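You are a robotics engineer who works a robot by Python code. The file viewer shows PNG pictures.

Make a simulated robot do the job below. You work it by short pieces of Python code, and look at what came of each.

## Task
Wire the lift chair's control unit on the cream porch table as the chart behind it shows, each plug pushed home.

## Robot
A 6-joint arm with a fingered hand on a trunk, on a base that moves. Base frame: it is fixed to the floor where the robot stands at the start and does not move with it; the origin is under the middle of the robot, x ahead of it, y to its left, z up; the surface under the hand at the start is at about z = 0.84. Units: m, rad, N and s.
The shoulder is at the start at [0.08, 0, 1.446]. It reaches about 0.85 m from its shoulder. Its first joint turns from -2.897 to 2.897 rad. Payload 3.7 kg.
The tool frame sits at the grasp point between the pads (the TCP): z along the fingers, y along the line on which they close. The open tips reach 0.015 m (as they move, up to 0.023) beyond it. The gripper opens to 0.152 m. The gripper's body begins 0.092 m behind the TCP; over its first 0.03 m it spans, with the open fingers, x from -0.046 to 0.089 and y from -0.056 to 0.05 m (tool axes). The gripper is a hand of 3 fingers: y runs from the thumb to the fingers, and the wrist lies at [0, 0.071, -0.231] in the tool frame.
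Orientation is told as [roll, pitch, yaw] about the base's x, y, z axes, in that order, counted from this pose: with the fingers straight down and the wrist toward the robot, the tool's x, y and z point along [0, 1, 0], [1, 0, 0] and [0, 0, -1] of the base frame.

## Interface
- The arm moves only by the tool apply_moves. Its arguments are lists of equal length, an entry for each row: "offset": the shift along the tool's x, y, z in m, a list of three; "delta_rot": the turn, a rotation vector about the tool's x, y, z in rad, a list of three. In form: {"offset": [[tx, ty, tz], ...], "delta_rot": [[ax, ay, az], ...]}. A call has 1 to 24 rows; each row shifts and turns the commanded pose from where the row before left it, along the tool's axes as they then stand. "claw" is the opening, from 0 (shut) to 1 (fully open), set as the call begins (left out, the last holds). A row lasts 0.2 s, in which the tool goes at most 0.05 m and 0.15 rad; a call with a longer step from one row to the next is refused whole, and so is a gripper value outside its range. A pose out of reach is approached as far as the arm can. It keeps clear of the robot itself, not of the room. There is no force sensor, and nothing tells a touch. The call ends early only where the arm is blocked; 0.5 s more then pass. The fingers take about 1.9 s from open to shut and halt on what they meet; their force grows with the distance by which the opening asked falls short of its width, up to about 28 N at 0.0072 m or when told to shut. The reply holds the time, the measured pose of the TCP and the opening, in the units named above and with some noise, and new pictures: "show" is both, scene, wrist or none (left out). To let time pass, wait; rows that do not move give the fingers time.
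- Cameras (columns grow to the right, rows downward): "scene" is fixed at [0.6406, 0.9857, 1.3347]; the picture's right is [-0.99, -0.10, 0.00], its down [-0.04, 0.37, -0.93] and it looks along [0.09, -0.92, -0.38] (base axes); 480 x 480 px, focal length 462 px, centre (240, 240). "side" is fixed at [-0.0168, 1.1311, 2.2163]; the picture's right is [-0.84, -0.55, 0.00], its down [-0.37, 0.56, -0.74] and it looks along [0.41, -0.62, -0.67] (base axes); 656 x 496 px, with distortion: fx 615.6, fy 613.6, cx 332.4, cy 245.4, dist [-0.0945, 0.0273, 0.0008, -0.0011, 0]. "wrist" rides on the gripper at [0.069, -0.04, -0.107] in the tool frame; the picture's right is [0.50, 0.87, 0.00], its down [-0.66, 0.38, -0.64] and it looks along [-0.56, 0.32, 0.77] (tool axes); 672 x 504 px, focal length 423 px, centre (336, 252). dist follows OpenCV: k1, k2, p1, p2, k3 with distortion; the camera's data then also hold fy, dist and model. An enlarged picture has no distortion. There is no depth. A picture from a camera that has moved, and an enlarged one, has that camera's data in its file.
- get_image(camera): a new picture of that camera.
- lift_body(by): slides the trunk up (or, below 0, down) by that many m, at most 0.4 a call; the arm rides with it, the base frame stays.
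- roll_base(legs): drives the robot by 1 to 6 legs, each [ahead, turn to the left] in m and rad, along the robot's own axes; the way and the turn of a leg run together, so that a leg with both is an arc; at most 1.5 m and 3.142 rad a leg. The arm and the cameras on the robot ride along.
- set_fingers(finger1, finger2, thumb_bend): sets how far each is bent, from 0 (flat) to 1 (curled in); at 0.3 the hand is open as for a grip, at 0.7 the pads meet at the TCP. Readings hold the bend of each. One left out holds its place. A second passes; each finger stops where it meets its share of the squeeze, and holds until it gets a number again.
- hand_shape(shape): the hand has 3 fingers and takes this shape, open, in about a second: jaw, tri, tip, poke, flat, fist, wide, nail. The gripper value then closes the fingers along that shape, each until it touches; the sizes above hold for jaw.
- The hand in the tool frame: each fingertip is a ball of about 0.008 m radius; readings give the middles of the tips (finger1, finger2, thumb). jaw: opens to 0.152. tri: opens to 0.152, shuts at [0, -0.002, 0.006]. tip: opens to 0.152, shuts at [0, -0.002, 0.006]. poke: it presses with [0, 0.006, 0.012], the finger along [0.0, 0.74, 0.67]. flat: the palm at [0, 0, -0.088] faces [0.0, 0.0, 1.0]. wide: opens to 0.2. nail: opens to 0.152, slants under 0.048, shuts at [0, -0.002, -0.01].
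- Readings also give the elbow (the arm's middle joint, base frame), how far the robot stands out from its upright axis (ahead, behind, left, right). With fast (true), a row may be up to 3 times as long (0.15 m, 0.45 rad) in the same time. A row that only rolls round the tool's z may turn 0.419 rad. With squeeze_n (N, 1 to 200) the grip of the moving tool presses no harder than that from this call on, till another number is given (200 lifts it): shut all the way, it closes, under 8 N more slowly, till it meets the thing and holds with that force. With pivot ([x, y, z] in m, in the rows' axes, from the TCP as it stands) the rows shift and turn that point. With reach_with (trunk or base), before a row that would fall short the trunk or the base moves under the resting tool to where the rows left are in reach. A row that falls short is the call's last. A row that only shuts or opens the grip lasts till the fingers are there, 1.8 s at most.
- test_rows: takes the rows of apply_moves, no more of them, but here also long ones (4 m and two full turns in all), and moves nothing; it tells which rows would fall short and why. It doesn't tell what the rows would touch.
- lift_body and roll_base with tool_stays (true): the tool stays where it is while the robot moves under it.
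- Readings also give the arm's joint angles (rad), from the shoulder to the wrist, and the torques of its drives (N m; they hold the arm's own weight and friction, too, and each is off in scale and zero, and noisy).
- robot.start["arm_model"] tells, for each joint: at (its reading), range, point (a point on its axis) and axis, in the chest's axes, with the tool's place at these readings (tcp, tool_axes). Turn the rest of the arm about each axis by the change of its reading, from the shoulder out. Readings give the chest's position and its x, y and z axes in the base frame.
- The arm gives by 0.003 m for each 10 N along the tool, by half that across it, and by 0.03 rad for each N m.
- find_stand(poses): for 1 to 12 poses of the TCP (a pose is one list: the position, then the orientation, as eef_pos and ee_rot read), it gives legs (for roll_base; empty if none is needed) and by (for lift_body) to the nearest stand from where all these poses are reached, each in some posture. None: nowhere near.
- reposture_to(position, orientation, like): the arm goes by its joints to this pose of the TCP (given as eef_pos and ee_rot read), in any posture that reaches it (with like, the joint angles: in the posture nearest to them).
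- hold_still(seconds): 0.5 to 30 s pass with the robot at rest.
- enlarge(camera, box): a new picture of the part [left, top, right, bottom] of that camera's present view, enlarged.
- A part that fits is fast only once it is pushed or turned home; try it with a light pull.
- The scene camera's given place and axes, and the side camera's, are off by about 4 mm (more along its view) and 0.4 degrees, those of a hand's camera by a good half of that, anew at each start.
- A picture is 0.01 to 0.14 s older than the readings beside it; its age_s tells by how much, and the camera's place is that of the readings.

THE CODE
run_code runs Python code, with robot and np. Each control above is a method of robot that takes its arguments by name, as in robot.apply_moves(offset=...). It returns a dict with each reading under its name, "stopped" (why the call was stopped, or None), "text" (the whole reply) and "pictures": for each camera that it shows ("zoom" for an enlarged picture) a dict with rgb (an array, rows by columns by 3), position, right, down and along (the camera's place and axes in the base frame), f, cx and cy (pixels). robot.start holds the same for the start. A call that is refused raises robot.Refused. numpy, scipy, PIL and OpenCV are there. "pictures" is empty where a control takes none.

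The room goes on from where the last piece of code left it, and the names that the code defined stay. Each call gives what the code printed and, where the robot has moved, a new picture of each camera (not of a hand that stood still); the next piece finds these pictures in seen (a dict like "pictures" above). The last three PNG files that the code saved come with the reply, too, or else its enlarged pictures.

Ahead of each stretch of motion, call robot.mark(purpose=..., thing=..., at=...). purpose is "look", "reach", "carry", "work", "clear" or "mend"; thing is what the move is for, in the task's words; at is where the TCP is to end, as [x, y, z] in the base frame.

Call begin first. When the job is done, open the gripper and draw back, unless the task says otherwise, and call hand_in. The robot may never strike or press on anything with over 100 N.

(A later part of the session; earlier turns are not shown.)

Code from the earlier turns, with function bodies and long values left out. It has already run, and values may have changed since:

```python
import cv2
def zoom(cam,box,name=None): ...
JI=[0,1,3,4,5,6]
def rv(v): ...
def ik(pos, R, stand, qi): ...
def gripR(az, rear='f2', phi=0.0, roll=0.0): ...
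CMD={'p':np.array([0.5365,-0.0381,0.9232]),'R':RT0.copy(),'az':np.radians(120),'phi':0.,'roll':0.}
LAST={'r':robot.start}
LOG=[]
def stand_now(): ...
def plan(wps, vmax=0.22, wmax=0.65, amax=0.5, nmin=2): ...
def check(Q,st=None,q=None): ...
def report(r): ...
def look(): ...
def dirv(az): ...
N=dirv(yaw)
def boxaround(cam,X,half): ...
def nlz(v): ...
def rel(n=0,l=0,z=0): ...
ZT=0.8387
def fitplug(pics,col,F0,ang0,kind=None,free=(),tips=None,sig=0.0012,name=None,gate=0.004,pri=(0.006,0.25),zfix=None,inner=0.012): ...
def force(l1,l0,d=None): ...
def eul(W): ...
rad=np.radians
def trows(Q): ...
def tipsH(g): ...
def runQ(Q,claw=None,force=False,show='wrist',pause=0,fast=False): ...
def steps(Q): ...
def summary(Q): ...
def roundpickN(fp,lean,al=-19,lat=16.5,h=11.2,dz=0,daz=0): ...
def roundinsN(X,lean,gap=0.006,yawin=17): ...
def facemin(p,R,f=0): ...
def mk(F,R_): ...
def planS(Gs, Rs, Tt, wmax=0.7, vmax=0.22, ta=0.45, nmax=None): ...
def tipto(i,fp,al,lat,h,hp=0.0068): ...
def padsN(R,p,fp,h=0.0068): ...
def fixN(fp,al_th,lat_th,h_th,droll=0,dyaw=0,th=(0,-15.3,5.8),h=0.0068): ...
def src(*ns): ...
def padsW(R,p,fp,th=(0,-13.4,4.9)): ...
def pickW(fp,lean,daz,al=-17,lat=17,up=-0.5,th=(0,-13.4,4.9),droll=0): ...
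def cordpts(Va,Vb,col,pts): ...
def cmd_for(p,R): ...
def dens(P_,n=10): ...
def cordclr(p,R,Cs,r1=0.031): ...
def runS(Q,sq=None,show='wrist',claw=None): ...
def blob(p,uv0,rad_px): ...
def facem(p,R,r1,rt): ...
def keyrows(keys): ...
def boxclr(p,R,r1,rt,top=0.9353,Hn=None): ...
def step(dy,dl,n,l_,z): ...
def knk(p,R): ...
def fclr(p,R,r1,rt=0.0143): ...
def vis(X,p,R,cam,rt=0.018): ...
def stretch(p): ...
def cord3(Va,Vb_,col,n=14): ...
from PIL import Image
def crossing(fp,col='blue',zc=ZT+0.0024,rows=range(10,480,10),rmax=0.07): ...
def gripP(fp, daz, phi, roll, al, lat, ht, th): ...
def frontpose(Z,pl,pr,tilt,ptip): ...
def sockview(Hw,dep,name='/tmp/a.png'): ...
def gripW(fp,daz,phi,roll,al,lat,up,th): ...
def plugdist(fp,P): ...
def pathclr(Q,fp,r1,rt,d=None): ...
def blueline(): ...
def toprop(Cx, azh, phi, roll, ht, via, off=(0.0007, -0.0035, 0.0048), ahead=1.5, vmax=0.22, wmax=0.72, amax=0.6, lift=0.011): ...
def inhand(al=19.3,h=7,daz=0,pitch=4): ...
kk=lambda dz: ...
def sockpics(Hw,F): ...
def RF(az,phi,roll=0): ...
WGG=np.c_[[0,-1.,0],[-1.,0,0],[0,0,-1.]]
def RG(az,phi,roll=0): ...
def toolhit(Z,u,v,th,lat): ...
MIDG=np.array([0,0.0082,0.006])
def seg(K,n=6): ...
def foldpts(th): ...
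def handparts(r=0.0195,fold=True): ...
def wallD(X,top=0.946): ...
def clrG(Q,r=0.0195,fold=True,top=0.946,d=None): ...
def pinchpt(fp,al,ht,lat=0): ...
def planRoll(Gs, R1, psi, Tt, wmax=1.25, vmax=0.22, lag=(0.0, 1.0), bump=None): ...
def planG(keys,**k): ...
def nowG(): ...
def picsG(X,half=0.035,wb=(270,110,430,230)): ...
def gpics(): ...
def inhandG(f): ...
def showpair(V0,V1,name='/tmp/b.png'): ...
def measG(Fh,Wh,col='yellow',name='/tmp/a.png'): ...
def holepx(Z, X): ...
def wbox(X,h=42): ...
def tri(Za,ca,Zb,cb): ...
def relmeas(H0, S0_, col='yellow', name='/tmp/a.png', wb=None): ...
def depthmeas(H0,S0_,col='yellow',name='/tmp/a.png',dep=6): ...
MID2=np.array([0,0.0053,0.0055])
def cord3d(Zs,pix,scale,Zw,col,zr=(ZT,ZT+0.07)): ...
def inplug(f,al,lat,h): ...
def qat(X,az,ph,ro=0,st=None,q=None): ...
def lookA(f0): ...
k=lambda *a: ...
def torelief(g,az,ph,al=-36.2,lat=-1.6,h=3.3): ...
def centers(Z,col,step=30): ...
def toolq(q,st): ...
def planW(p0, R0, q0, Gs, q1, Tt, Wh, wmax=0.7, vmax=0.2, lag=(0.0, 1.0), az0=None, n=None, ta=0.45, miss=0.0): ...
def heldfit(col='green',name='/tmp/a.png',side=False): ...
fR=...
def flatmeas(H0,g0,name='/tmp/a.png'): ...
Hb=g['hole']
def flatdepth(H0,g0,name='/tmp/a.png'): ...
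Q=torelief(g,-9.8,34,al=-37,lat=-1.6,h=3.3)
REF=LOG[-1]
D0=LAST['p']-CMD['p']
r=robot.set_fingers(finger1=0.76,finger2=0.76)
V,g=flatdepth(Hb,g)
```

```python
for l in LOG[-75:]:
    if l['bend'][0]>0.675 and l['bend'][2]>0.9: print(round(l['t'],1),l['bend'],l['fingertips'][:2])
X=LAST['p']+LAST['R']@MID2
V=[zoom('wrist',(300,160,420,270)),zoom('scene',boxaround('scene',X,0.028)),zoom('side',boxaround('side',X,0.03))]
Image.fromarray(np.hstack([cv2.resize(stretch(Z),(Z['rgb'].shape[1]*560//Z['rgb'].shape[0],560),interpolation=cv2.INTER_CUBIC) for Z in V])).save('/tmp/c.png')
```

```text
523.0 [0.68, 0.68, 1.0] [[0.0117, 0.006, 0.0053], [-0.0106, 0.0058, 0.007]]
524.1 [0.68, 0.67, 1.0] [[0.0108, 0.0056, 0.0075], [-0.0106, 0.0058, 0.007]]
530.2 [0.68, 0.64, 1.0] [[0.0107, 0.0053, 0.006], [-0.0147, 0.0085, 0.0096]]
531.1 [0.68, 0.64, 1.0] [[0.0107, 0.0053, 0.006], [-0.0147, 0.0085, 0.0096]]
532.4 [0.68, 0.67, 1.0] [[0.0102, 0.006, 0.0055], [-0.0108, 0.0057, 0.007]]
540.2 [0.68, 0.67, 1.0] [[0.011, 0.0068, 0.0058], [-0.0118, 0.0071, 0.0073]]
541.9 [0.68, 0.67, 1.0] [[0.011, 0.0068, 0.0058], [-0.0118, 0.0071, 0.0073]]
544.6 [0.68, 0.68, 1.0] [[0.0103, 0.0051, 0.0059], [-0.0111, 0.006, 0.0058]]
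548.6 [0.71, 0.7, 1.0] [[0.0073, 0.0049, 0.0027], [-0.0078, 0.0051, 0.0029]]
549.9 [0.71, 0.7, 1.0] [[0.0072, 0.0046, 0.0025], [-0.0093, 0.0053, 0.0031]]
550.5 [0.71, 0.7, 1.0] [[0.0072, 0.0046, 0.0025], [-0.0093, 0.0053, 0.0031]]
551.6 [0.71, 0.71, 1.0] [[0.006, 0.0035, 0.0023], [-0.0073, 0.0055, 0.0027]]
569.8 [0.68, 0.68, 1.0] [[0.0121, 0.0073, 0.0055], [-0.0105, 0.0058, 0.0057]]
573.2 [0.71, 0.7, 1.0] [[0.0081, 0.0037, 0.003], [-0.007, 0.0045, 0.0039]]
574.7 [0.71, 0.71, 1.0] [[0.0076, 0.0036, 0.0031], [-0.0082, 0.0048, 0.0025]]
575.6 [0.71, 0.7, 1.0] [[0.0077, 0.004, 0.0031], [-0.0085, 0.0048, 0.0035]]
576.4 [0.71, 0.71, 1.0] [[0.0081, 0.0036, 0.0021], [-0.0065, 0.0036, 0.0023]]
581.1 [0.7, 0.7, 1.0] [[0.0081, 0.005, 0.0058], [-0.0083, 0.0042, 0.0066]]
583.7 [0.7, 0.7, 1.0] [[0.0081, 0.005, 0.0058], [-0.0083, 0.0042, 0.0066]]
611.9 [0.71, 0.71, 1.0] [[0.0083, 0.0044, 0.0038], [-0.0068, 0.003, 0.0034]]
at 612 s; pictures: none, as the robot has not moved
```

```python
Q=plan([rel(13,0,0)],vmax=0.02,amax=0.1)
robot.mark(purpose='work',thing='green plug, press home in the backrest motor',at=(Q[-1][:3]+0.005*N).tolist())
r=runQ(Q); force(LOG[-1],REF); print('defl',nlz(LAST['p']-CMD['p']-D0).round(1))
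g0=dict(g); g0['F']=g['F']+0.003*N; V,g=flatdepth(Hb,g0); tipsH(g)
```

```text
t 613.3 stop None eef [ 0.8104 -0.2067  0.9004] cam-cmd [-1.9 -1.4  0.7] mm rot [ 0.47  0.79 -0.03] deg eef-cmd [-3.1  0.6  0.1]
  bend [0.71, 0.71, 1.0] tips [[0.0061, 0.0041, 0.0037], [-0.0068, 0.003, 0.0034], [0.0004, 0.0294, -0.0424]] q [1.084, 0.155, 0.0, 1.496, -2.581, 0.438, -0.583] tau [-1.43, 14.63, 0.88, 9.02, 0.45, -2.36, 0.1]
dtau [-1.35  6.14  3.03  0.33 -1.58  0.07] per N along n [-0.087  0.488  0.165  0.036 -0.127 -0.002] F(n,l,z) [8.5 0.3 3.3] n only 12.7
defl [-7.7  0.4 -1.7]
fit F [ 0.8463 -0.213   0.8896] az,pitch,roll [-9.5  0.1 -1.3] offs [[0.0, -0.0], [0.7, -0.6], [-0.8, 0.6]] {} n [159, 192, 243] ok True
in hand: F [ -1.7 -22.8  28.8] axis [-0.005 -0.834  0.552] lean 33.5 yaw 0.3 | tips mid [-35.9  -1.4   6.5] MIDG [-38.5  -1.6   1.9] gap 13.0
F-hole wrist [ 0.  -1.   1.3] scene [ 0.2 -0.3 -0.1] yaw off 0.4 pitch 0.1
f1 [-36.3  -7.8   5.9] over table 57.0
f2 [-35.5   5.1   7.1] over table 57.9
at 613 s; pictures: scene, wrist, side, a.png
```

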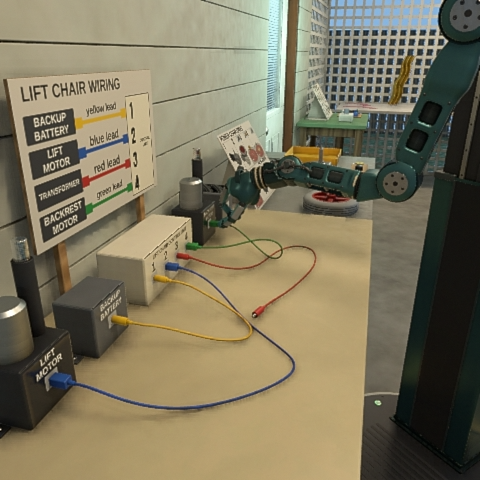

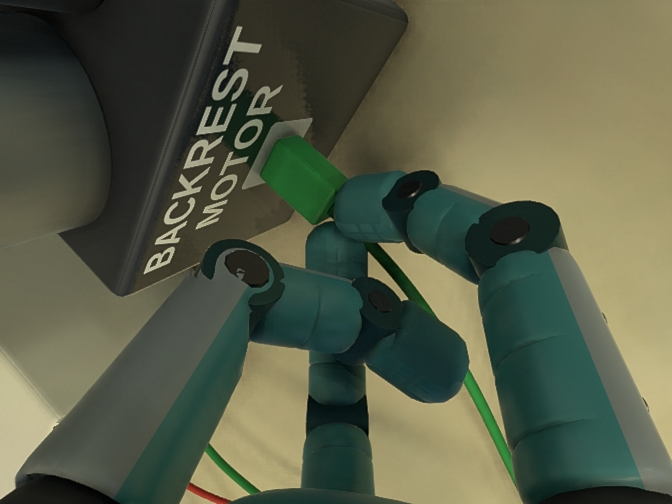

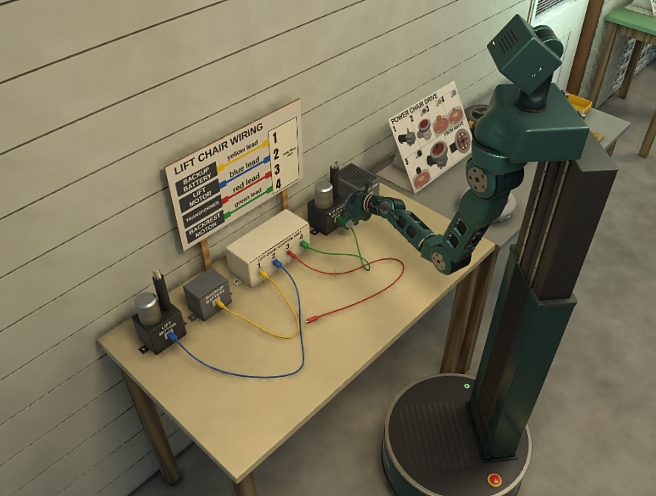

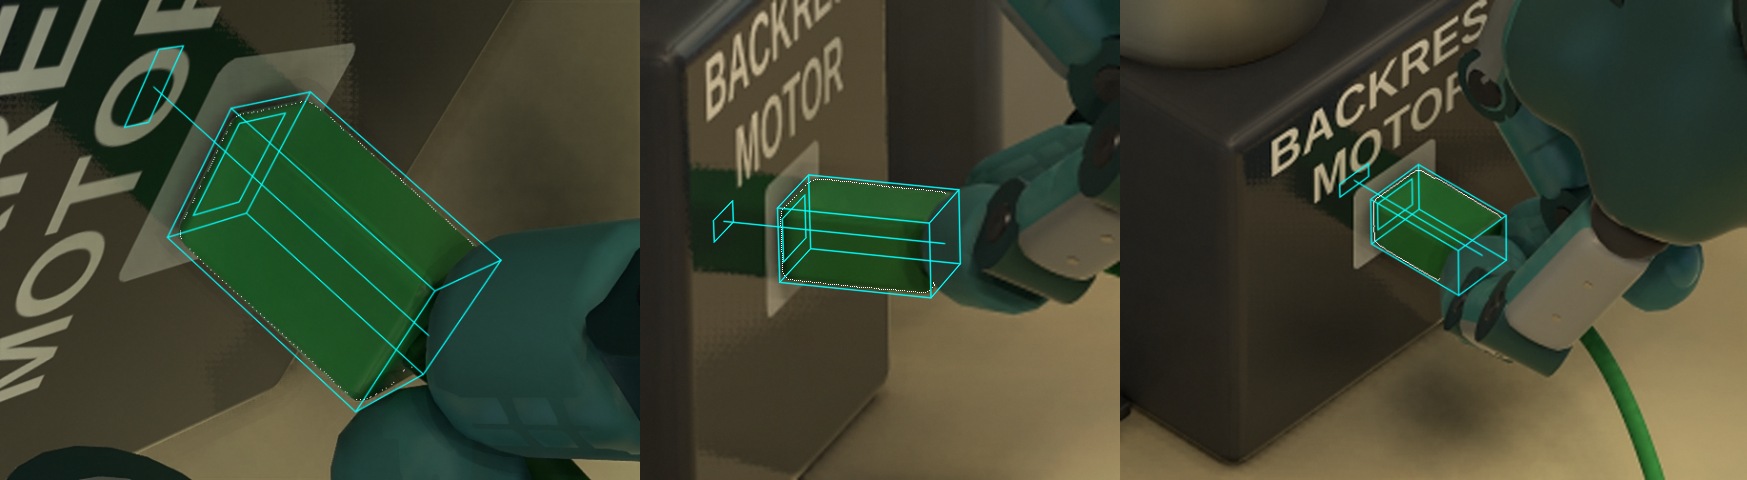

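```python
g1_=g; Q=plan([rel(4,0,0.3)],vmax=0.02,amax=0.1); r=runQ(Q); force(LOG[-1],REF); print('defl',nlz(LAST['p']-CMD['p']-D0).round(1))
V,g=flatdepth(Hb,g); tipsH(g)
```

```text
t 614.0 stop None eef [ 0.8105 -0.2066  0.9004] cam-cmd [-5.6  0.3  0.1] mm rot [0.52 1.01 0.05] deg eef-cmd [-6.9  1.4 -0.2]
  bend [0.71, 0.71, 1.0] tips [[0.0061, 0.0041, 0.0037], [-0.0068, 0.003, 0.0034], [-0.0004, 0.0296, -0.0399]] q [1.082, 0.159, 0.0, 1.492, -2.588, 0.44, -0.576] tau [-3.5, 18.58, 1.04, 9.84, 0.76, -3.04, 0.24]
dtau [-3.42 10.09  3.85  0.64 -2.26  0.21] per N along n [-0.086  0.489  0.166  0.036 -0.128 -0.002] F(n,l,z) [17.7  1.5  1.3] n only 18.9
defl [-11.7   1.5  -2.3]
fit F [ 0.8461 -0.2121  0.8898] az,pitch,roll [-9.5  0.  -1.4] offs [[0.0, -0.0], [0.7, -0.6], [-1.1, 1.0]] {} n [159, 193, 241] ok True
in hand: F [ -1.4 -22.9  28.1] axis [-0.004 -0.835  0.55 ] lean 33.3 yaw 0.3 | tips mid [-35.6  -1.    6. ] MIDG [-38.2  -1.3   1.4] gap 13.0
F-hole wrist [-0.3 -0.2  1.5] scene [-0.   0.4  0.2] yaw off 0.5 pitch 0.0
f1 [-36.   -7.5   5.4] over table 56.7
f2 [-35.2   5.4   6.6] over table 57.6
at 614 s; pictures: scene, wrist, side, a.png
```

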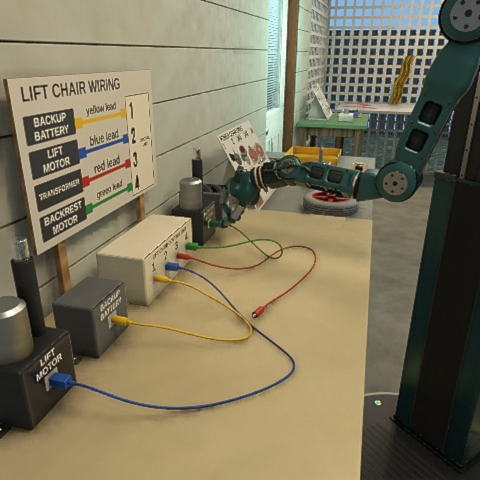

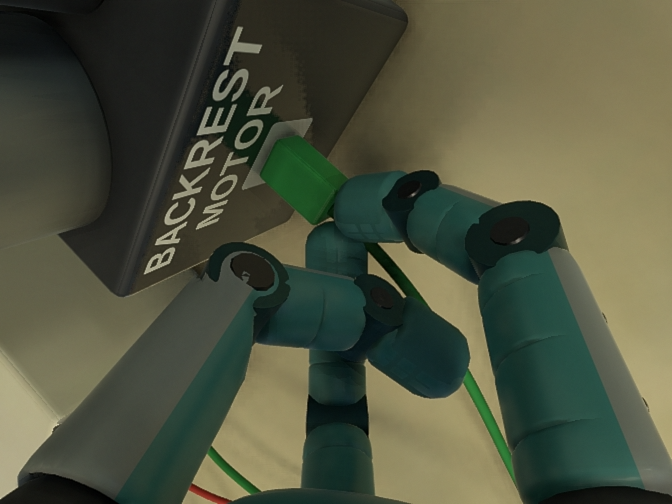

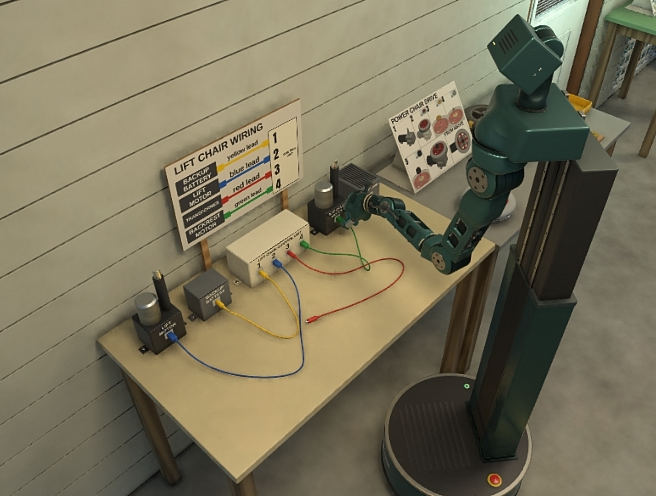

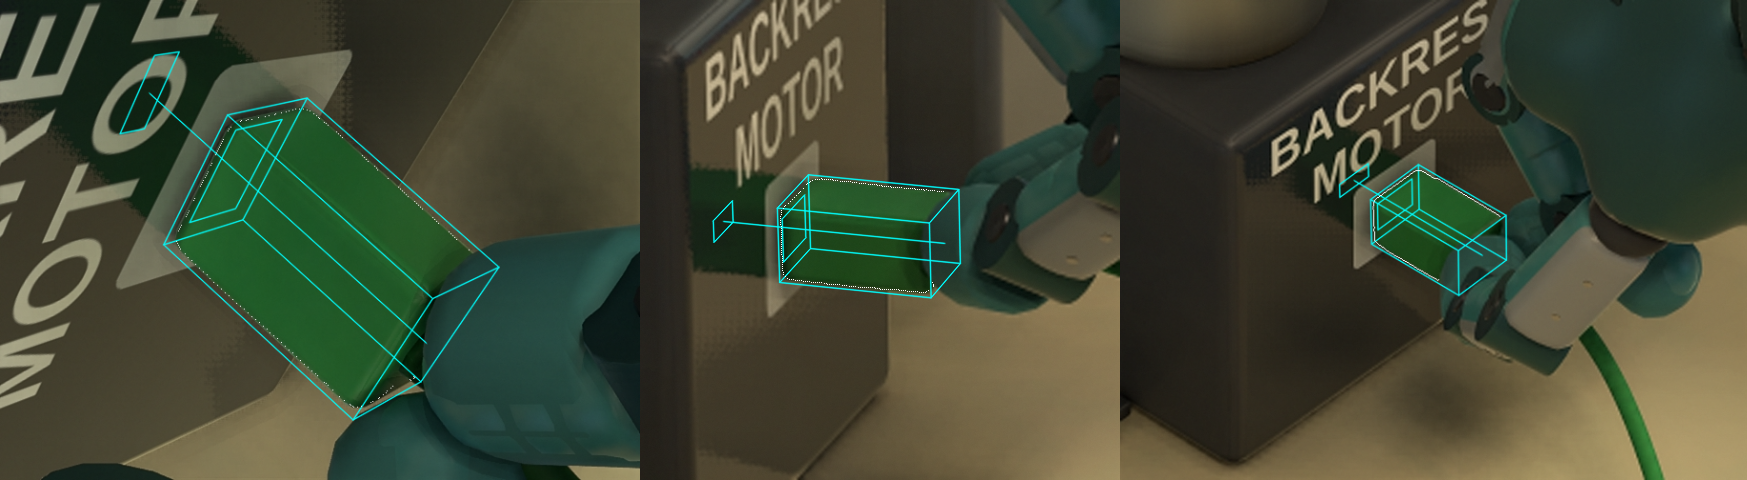

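```python
robot.mark(purpose='work',thing='green plug, light pull to check it',at=(CMD['p']-0.013*N).tolist())
Q=plan([rel(-13,0,-0.3)],vmax=0.03,amax=0.1); r=runQ(Q); force(LOG[-1],REF); print('defl',nlz(LAST['p']-CMD['p']-D0).round(1))
V,g=flatdepth(Hb,g); tipsH(g)
```

```text
t 615.3 stop None eef [ 0.809  -0.2074  0.9028] cam-cmd [ 4.7 -2.2  2.1] mm rot [ 0.35  0.21 -0.19] deg eef-cmd [ 4.4 -1.7  2.5]
  bend [0.71, 0.71, 1.0] tips [[0.0061, 0.0041, 0.0037], [-0.0068, 0.003, 0.0034], [0.0001, 0.029, -0.0411]] q [1.087, 0.136, 0.0, 1.525, -2.574, 0.438, -0.586] tau [0.18, 8.96, 0.86, 6.22, 0.25, -0.81, 0.09]
dtau [ 0.26  0.47  0.23  0.13 -0.03  0.06] per N along n [-0.086  0.484  0.16   0.036 -0.125 -0.002] F(n,l,z) [-0.4  0.5  0.9] n only 0.6
defl [-1.1  0.8 -0.4]
fit F [ 0.8462 -0.2126  0.8899] az,pitch,roll [-9.5 -0.7 -1.9] offs [[0.0, -0.0], [0.7, -0.6], [-0.9, 0.8]] {} n [131, 131, 133] ok True
in hand: F [ -1.8 -23.7  31.2] axis [-0.008 -0.82   0.572] lean 34.9 yaw 0.6 | tips mid [-38.2  -1.4   7. ] MIDG [-40.6  -1.6   2.4] gap 13.0
F-hole wrist [-0.2 -0.6  1.6] scene [0.1 0.  0.2] yaw off 0.5 pitch -0.7
f1 [-38.6  -7.8   6.4] over table 58.3
f2 [-37.8   5.    7.7] over table 59.2
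at 615 s; pictures: scene, wrist, side, a.png
```

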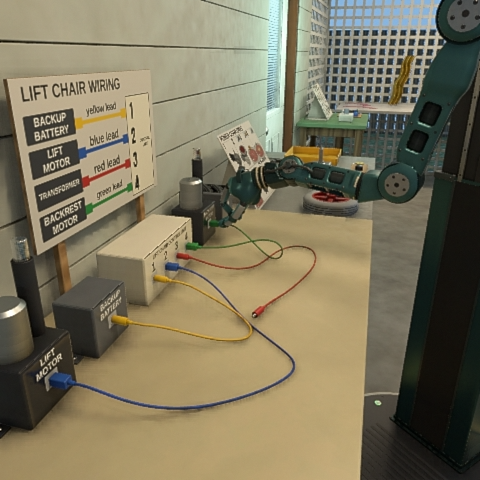

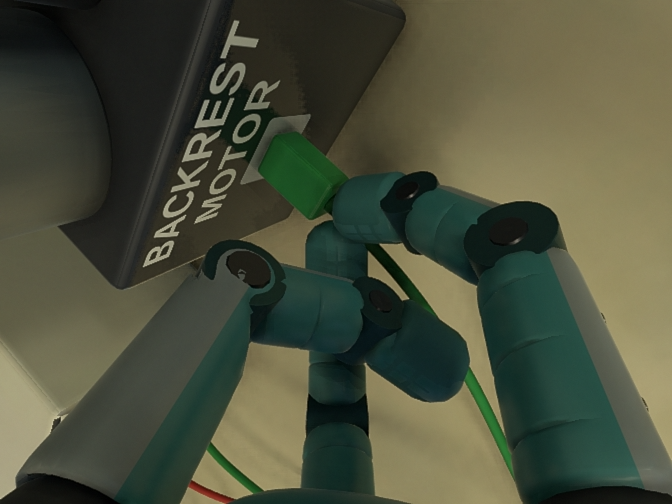

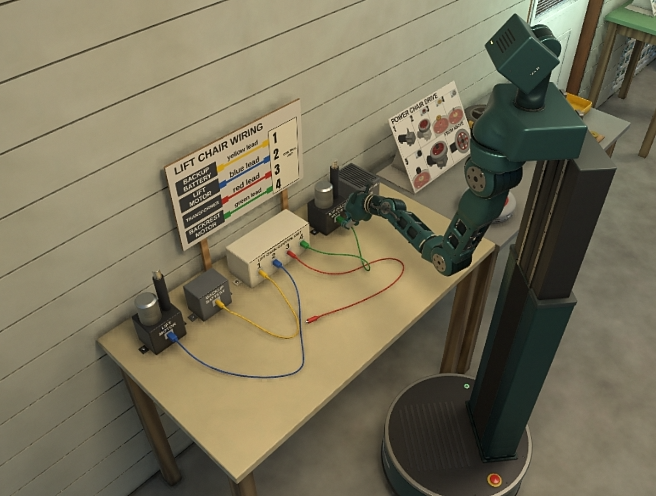

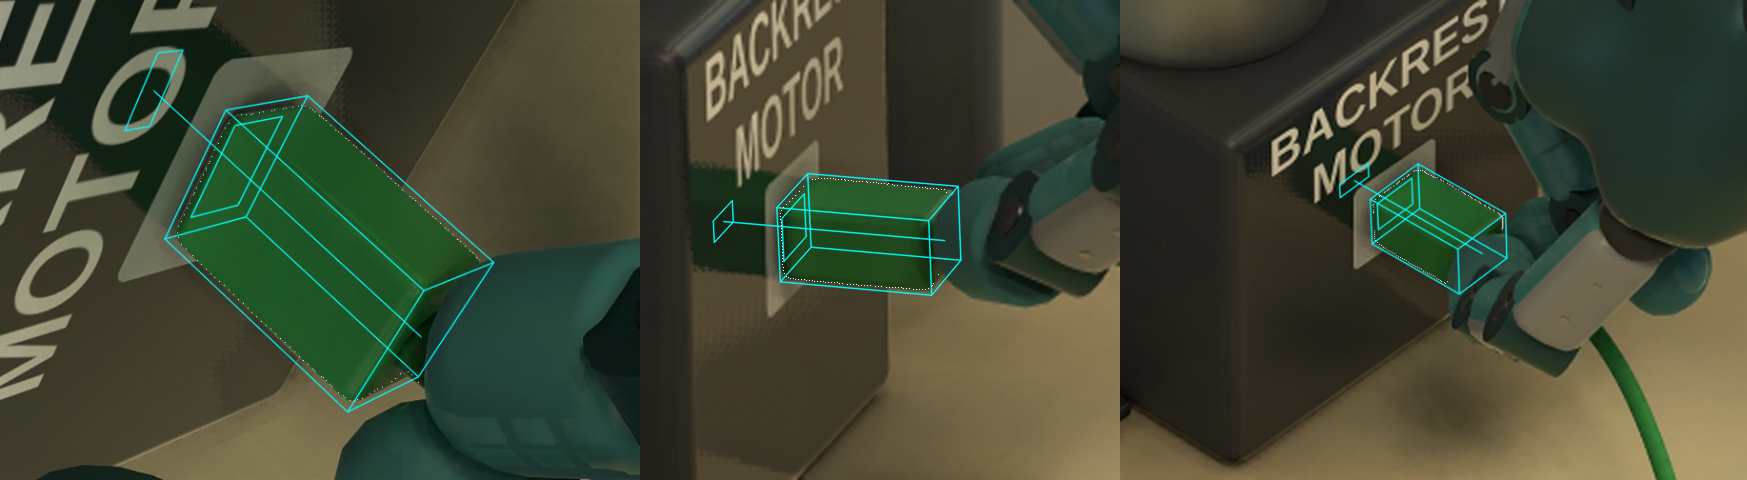

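```python
robot.mark(purpose='clear',thing='green plug',at=(CMD['p']+[-0.01,0,0.035]).tolist())
r=robot.set_fingers(finger1=0.643,finger2=0.643); report(r); look()
V,g=flatdepth(Hb,g); tipsH(g)
Vr=[zoom('scene',boxaround('scene',fR['F']-0.012*dirv(rad(60)),0.045)),zoom('side',boxaround('side',fR['F']-0.012*dirv(rad(60)),0.05))]
fR=fitplug(Vr,'red',fR['F'],fR['ang'],zfix=ZT+0.0068,pri=(0.01,np.array([0.3,0.03,0.01])),gate=0.005)
Zs=zoom('scene',(180,205,340,365),'/tmp/b.png'); Zb=zoom('side',(270,190,450,326),'/tmp/c.png')
st=stand_now(); qr=np.array([0.5,0,0,1.5,-1.8,0.9,-1.4])
for az,ph in ((63,35),(60,35),(58,35),(58,40),(56,35)): print(az,ph,qat(pinchpt(fR,-20,12),az,ph,q=qr),qat(pinchpt(fR,-20,45),az,ph,q=qr))
```

```text
t 616.4 stop None eef [ 0.8084 -0.2076  0.9021] eef-cmd [ 3.8 -1.9  1.8]
  bend [0.64, 0.64, 1.0] tips [[0.017, 0.0096, 0.0056], [-0.0171, 0.0102, 0.0054], [0.0001, 0.029, -0.0411]] q [1.089, 0.136, 0.0, 1.527, -2.573, 0.44, -0.59] tau [-0.42, 9.02, 0.89, 6.56, 0.15, -0.78, 0.06]
cam-cmd [ 3.7 -2.5  2.4] rot [ 0.44  0.44 -0.09]
fit F [ 0.8462 -0.2127  0.8905] az,pitch,roll [-9.  -0.2 -1.5] offs [[0.0, -0.0], [0.6, -1.2], [-0.9, 0.3]] {} n [146, 148, 176] ok True
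in hand: F [ -2.1 -24.8  31.4] axis [-0.015 -0.828  0.561] lean 34.1 yaw 1.0 | tips mid [-43.3  -1.5   2. ] MIDG [-41.6  -1.6   2.5] gap 34.1
F-hole wrist [-0.2 -0.7  2.2] scene [-0.   0.2  0.2] yaw off 0.9 pitch -0.2
f1 [-43.2 -18.5   1.6] over table 54.0
f2 [-43.3  15.6   2.4] over table 53.9
fit F [0.6913 0.1863 0.8455] az,pitch,roll [63.4  0.4 -0. ] offs [[0.0, -0.0], [-0.7, 0.4]] {} n [161, 131] ok True
63 35 ([0.53, 0.01, 1.49, -1.85, 0.96, -1.46], np.float64(0.0)) ([0.53, 0.0, 1.64, -1.93, 0.96, -1.32], np.float64(0.0149))
60 35 ([0.51, -0.01, 1.52, -1.86, 0.89, -1.43], np.float64(0.0)) ([0.51, -0.02, 1.66, -1.95, 0.93, -1.28], np.float64(0.0))
58 35 ([0.5, -0.02, 1.54, -1.87, 0.84, -1.41], np.float64(0.0)) ([0.5, -0.04, 1.68, -1.97, 0.89, -1.25], np.float64(0.0))
58 40 ([0.53, -0.04, 1.49, -1.7, 0.86, -1.58], np.float64(0.0)) ([0.53, -0.06, 1.63, -1.8, 0.88, -1.42], np.float64(0.0))
56 35 ([0.48, -0.04, 1.55, -1.88, 0.8, -1.39], np.float64(0.0)) ([0.48, -0.05, 1.69, -1.99, 0.84, -1.23], np.float64(0.0))
at 616 s; pictures: scene, wrist, side, a.png, b.png, c.png
```

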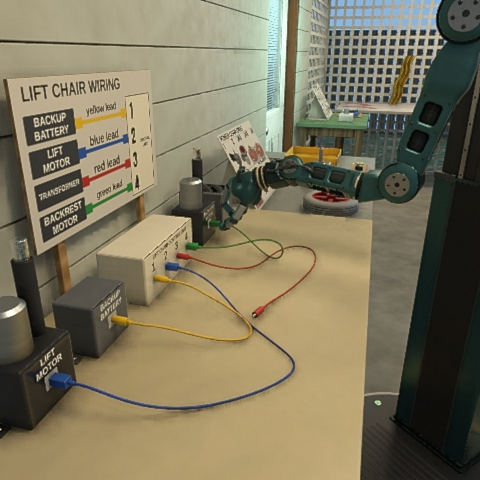

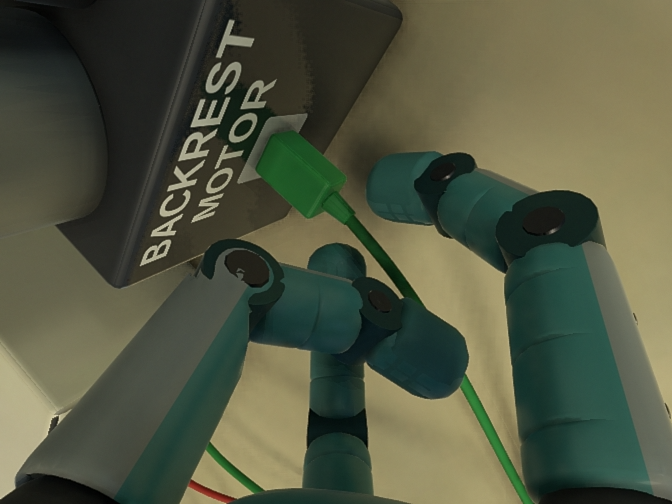

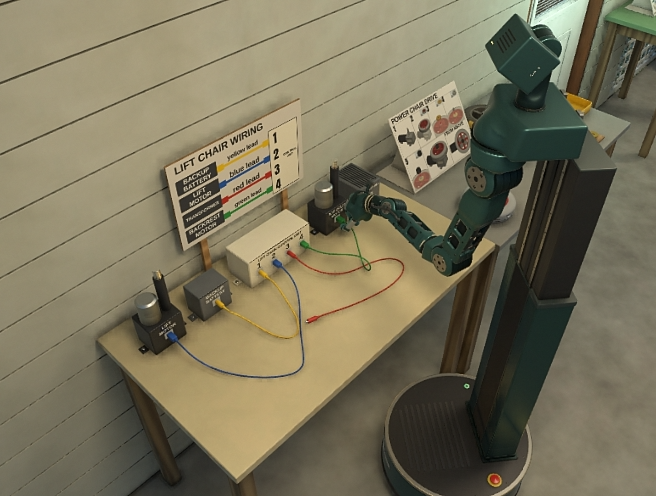

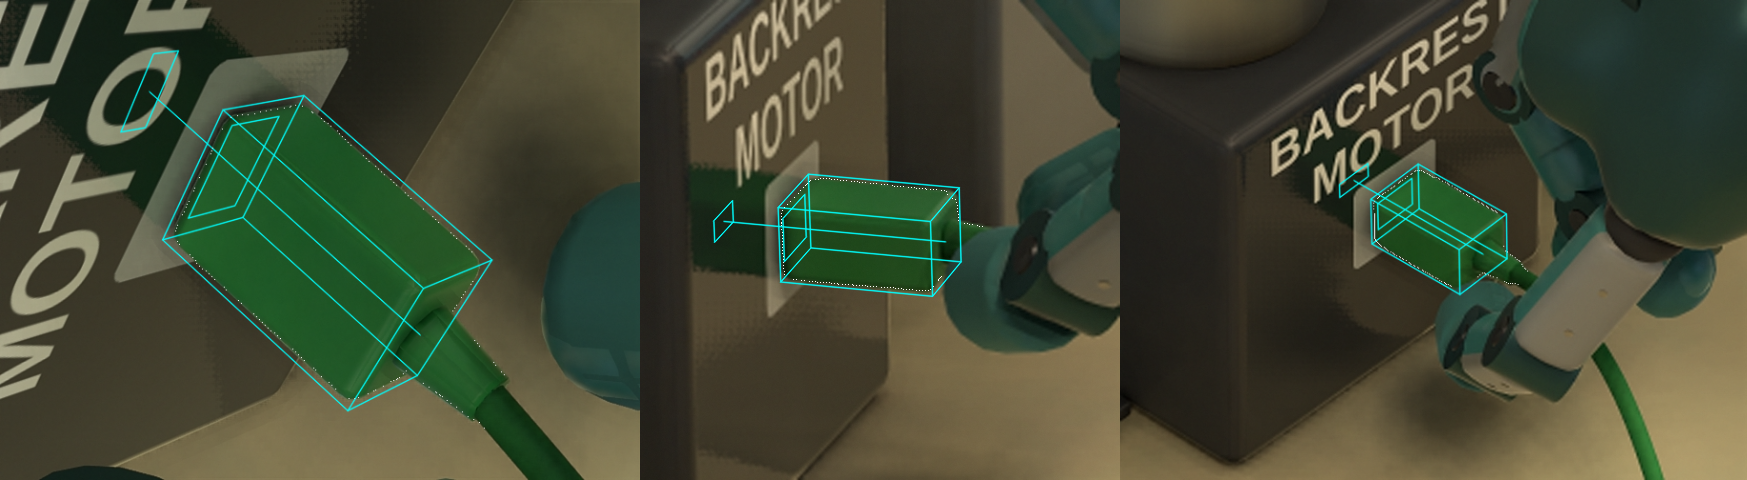

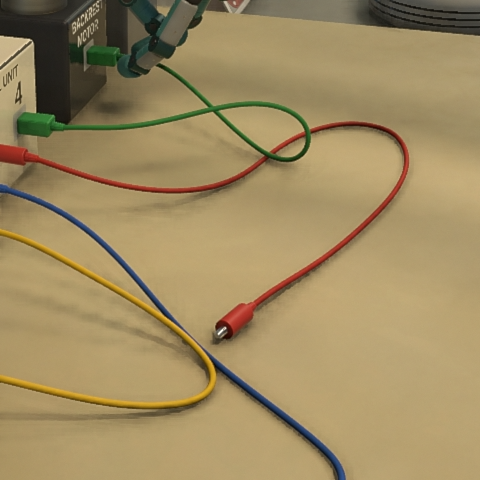

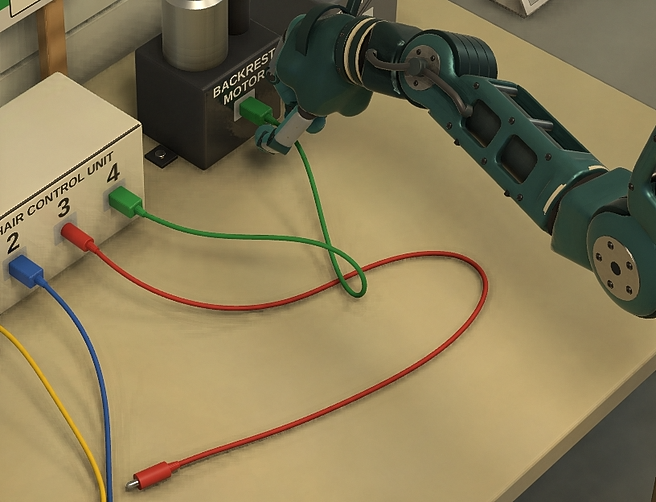

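```python
qn=np.array(LAST['r']['joint angles']); d=np.array([1.5,-2.5,2.0])/1000; dR=rv(np.radians([0.35,0.4,0])); X0=CMD['p']+CMD['R']@MIDG
Xp=pinchpt(fR,-20,36); R1=dR.T@RG(58.5,36); q1,e_=ik(Xp-d-R1@MIDG,R1,st,qr); print(q1.round(2),e_)
Gs=[(0.12,X0+[-0.006,0.002,0.028]),(0.5,np.array([0.745,-0.05,0.942])),(0.82,np.array([0.692,0.125,0.912])),(1,Xp-d)]
Qw,Jw=planW(CMD['p'],CMD['R'],qn,Gs,q1,MIDG,WGG,lag=(0.06,0.95),wmax=0.65,vmax=0.22)
for k_,j_ in zip(Qw,Jw): R=gripR(k_[3],'f2',k_[4],k_[5]); print((k_[:3]+R@MIDG+d).round(3),np.degrees(eul(R@WGG)).round(0),j_[JI].round(2))
clrG(Qw); print(steps(Qw),check(Qw)); print(trows(Qw)['text'])
```

```text
[ 0.51 -0.04  0.    1.64 -1.91  0.88 -1.34] 1.5980466367684416e-07
[ 0.802 -0.208  0.902] [-10.  36.  -0.] [ 1.08  0.12  1.55 -2.56  0.42 -0.6 ]
[ 0.793 -0.201  0.926] [-8. 38. -0.] [ 1.1   0.07  1.67 -2.51  0.46 -0.64]
[ 0.779 -0.163  0.936] [-3. 39. -0.] [ 1.06  0.    1.78 -2.43  0.51 -0.71]
[ 0.767 -0.122  0.941] [ 3. 40. -0.] [ 1.01 -0.05  1.85 -2.36  0.56 -0.78]
[ 0.755 -0.081  0.943] [10. 40. -0.] [ 0.96 -0.1   1.9  -2.29  0.61 -0.84]
[ 0.743 -0.04   0.944] [17. 40. -0.] [ 0.91 -0.13  1.94 -2.22  0.66 -0.91]
[0.73 0.   0.94] [24. 40. -1.] [ 0.84 -0.15  1.95 -2.16  0.71 -0.98]
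[0.718 0.04  0.935] [32. 39. -1.] [ 0.77 -0.16  1.93 -2.1   0.75 -1.04]
[0.706 0.078 0.927] [39. 39. -1.] [ 0.7  -0.15  1.91 -2.05  0.79 -1.1 ]
[0.696 0.113 0.917] [46. 39. -1.] [ 0.63 -0.13  1.85 -1.99  0.83 -1.17]
[0.688 0.145 0.901] [53. 38. -1.] [ 0.57 -0.09  1.76 -1.94  0.87 -1.26]
[0.683 0.163 0.882] [58. 37. -1.] [ 0.52 -0.06  1.67 -1.91  0.88 -1.32]
[0.682 0.168 0.875] [59. 36. -1.] [ 0.51 -0.04  1.64 -1.91  0.88 -1.34]
f wall min 34 (row 0) end 191 | table min 25 end 25
th wall min 32 (row 0) end 213 | table min 61 end 61
body wall min 83 (row 0) end 195 | table min 87 end 87
cam wall min 93 (row 0) end 158 | table min 145 end 145
wr wall min 81 (row 0) end 202 | table min 96 end 96
(np.float64(0.043), np.float64(0.127)) {'n': 13, 'margin': 0.075, 'err': 0.0, 'jump': 0.12, 'q': array([ 0.51, -0.04,  1.64, -1.91,  0.88, -1.34])}
every row is in reach
fingertips at the last pose, as now bent (base frame): [[0.697, 0.159, 0.877], [0.668, 0.177, 0.877], [0.66, 0.131, 0.904]]
at 616 s; pictures: scene, wrist, side
```

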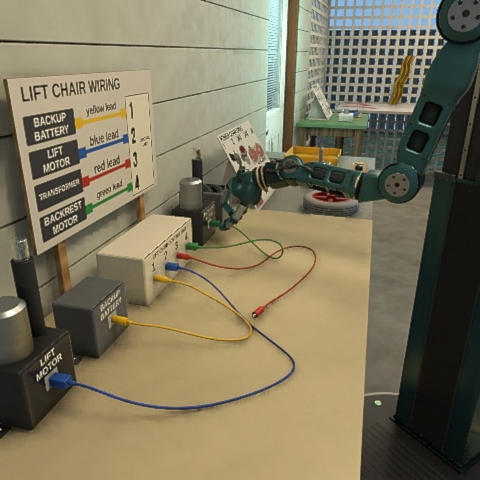

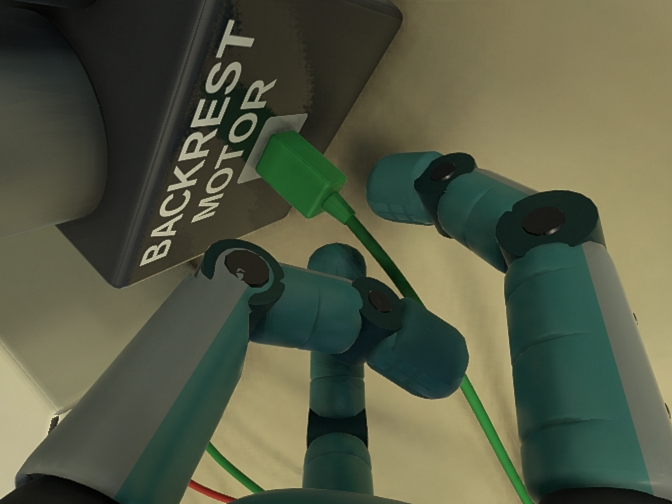

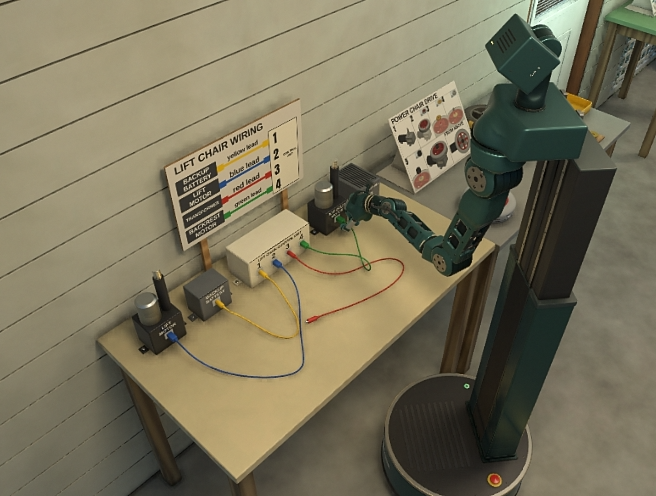

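```python
robot.mark(purpose='reach',thing='red plug (free end)',at=Qw[-1][:3].tolist())
r=runQ(Qw); print(nowG())
V=[zoom('wrist',wbox(fR['F']-0.012*dirv(fR['ang'][0]),60)),zoom('scene',boxaround('scene',fR['F']-0.012*dirv(rad(60)),0.04)),zoom('side',boxaround('side',fR['F']-0.012*dirv(rad(60)),0.045))]
fR2=fitplug(V,'red',fR['F'],fR['ang'],pri=(0.006,np.array([0.2,0.03,0.01])),name='/tmp/a.png'); inhandG(fR2); tipsH(fR2)
```

```text
t 620.0 stop None eef [0.6868 0.1714 0.8878] cam-cmd [ 6.  -3.5  4.5] mm rot [0.47 0.24 0.14] deg eef-cmd [ 4.4 -2.2  5.4]
  bend [0.64, 0.64, 1.0] tips [[0.017, 0.0096, 0.0056], [-0.0171, 0.0102, 0.0054], [-0.0005, 0.0291, -0.0406]] q [0.525, -0.047, 0.0, 1.662, -1.911, 0.909, -1.323] tau [-0.11, 6.19, 1.23, 5.64, 0.54, -0.13, 0.02]
(array([0.6869, 0.1674, 0.8772]), array([58.6901, 36.1846, -0.0906]))
fit F [0.6908 0.1862 0.8461] az,pitch,roll [63.2  0.5  0. ] offs [[0.0, -0.0], [0.6, -0.6], [-0.4, 0.3]] {} n [143, 184, 257] ok True
in hand: F [-6.5 11.9 41.7] axis [-0.08  -0.81   0.581] lean 35.6 yaw 5.6 | tips mid [-19.9  -4.8  30.6] MIDG [-18.3  -5.   31.2] gap 34.1
f1 [-21.  -21.8  30.7] over table 38.0
f2 [-18.9  12.2  30.5] over table 37.7
at 620 s; pictures: scene, wrist, side, a.png
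```

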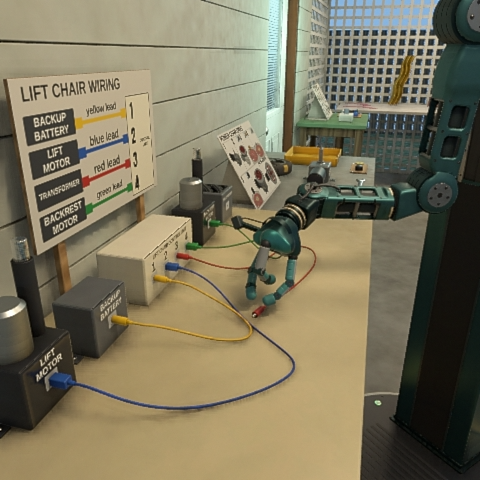

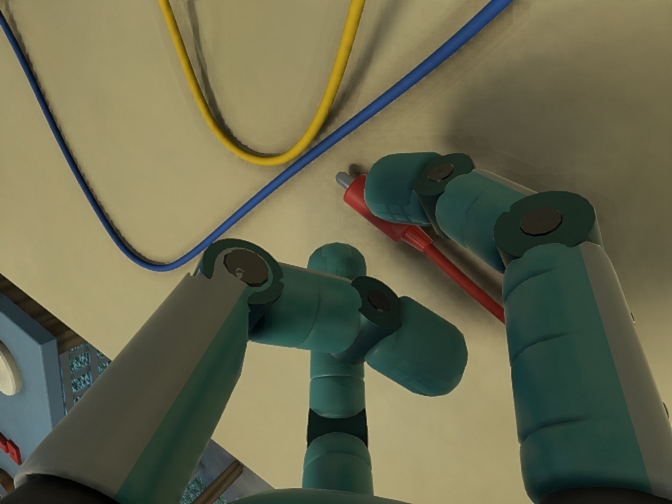

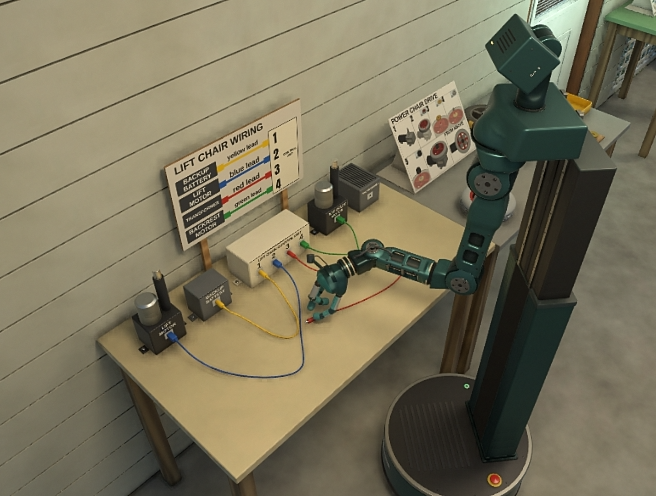

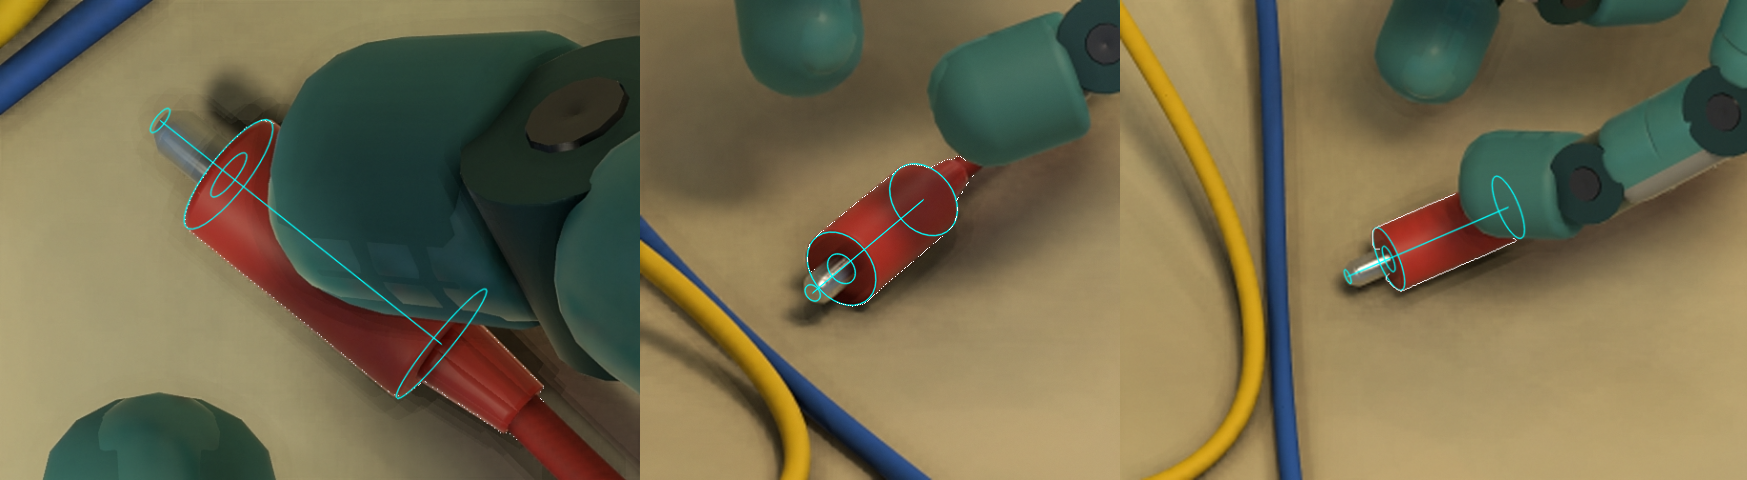

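```python
REF=LOG[-1]; D0=LAST['p']-CMD['p']
keys=[(inplug(fR2,-18.5,-1.5,16),59.3,36,0),(inplug(fR2,-18.5,-1.5,3.4),59.8,36,0)]
Q=planG(keys,vmax=0.05,amax=0.2); print(check(Q))
robot.mark(purpose='reach',thing='red plug (free end)',at=Q[-1][:3].tolist())
r=runQ(Q); force(LOG[-1],REF); print('defl',((LAST['p']-CMD['p']-D0)*1000).round(1))
V0=gpics(); V=[zoom('wrist',(284,146,428,276))]+V0[1:]
g=fitplug(V,'red',fR2['F'],fR2['ang'],pri=(0.006,np.array([0.2,0.1,0.01])),name='/tmp/a.png'); inhandG(g); tipsH(g)
```

```text
{'n': 5, 'margin': 0.077, 'err': 0.0, 'jump': 0.04, 'q': array([ 0.51, -0.03,  1.52, -1.83,  0.87, -1.47])}
t 622.0 stop None eef [0.682  0.1725 0.8596] cam-cmd [ 6.2 -2.   5.8] mm rot [ 0.71  0.35 -0.  ] deg eef-cmd [ 2.7 -2.7  5. ]
  bend [0.64, 0.64, 1.0] tips [[0.017, 0.0096, 0.0056], [-0.0171, 0.0102, 0.0054], [-0.0005, 0.0291, -0.0406]] q [0.522, -0.035, 0.0, 1.546, -1.834, 0.895, -1.445] tau [-0.28, 3.84, 1.63, 4.52, 0.11, 0.02, 0.23]
dtau [-0.17 -2.35 -1.12 -0.43  0.15  0.21] per N along n [ 0.278  0.511  0.186 -0.036 -0.219 -0.088] F(n,l,z) [-1.4 -1.1 -2.2] n only -1.3
defl [0.1 1.6 1.3]
fit F [0.6915 0.1869 0.846 ] az,pitch,roll [63.5  0.3  0. ] offs [[0.0, 0.0], [-0.2, -0.3], [-1.3, 0.3]] {} n [151, 148, 180] ok True
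in hand: F [-1.6 -3.5 20.3] axis [-0.067 -0.809  0.584] lean 35.8 yaw 4.7 | tips mid [-19.6  -0.3   4.2] MIDG [-17.9  -0.4   4.7] gap 34.1
f1 [-20.4 -17.3   4.2] over table 11.4
f2 [-18.8  16.8   4.1] over table 11.4
at 622 s; pictures: scene, wrist, side, a.png
```

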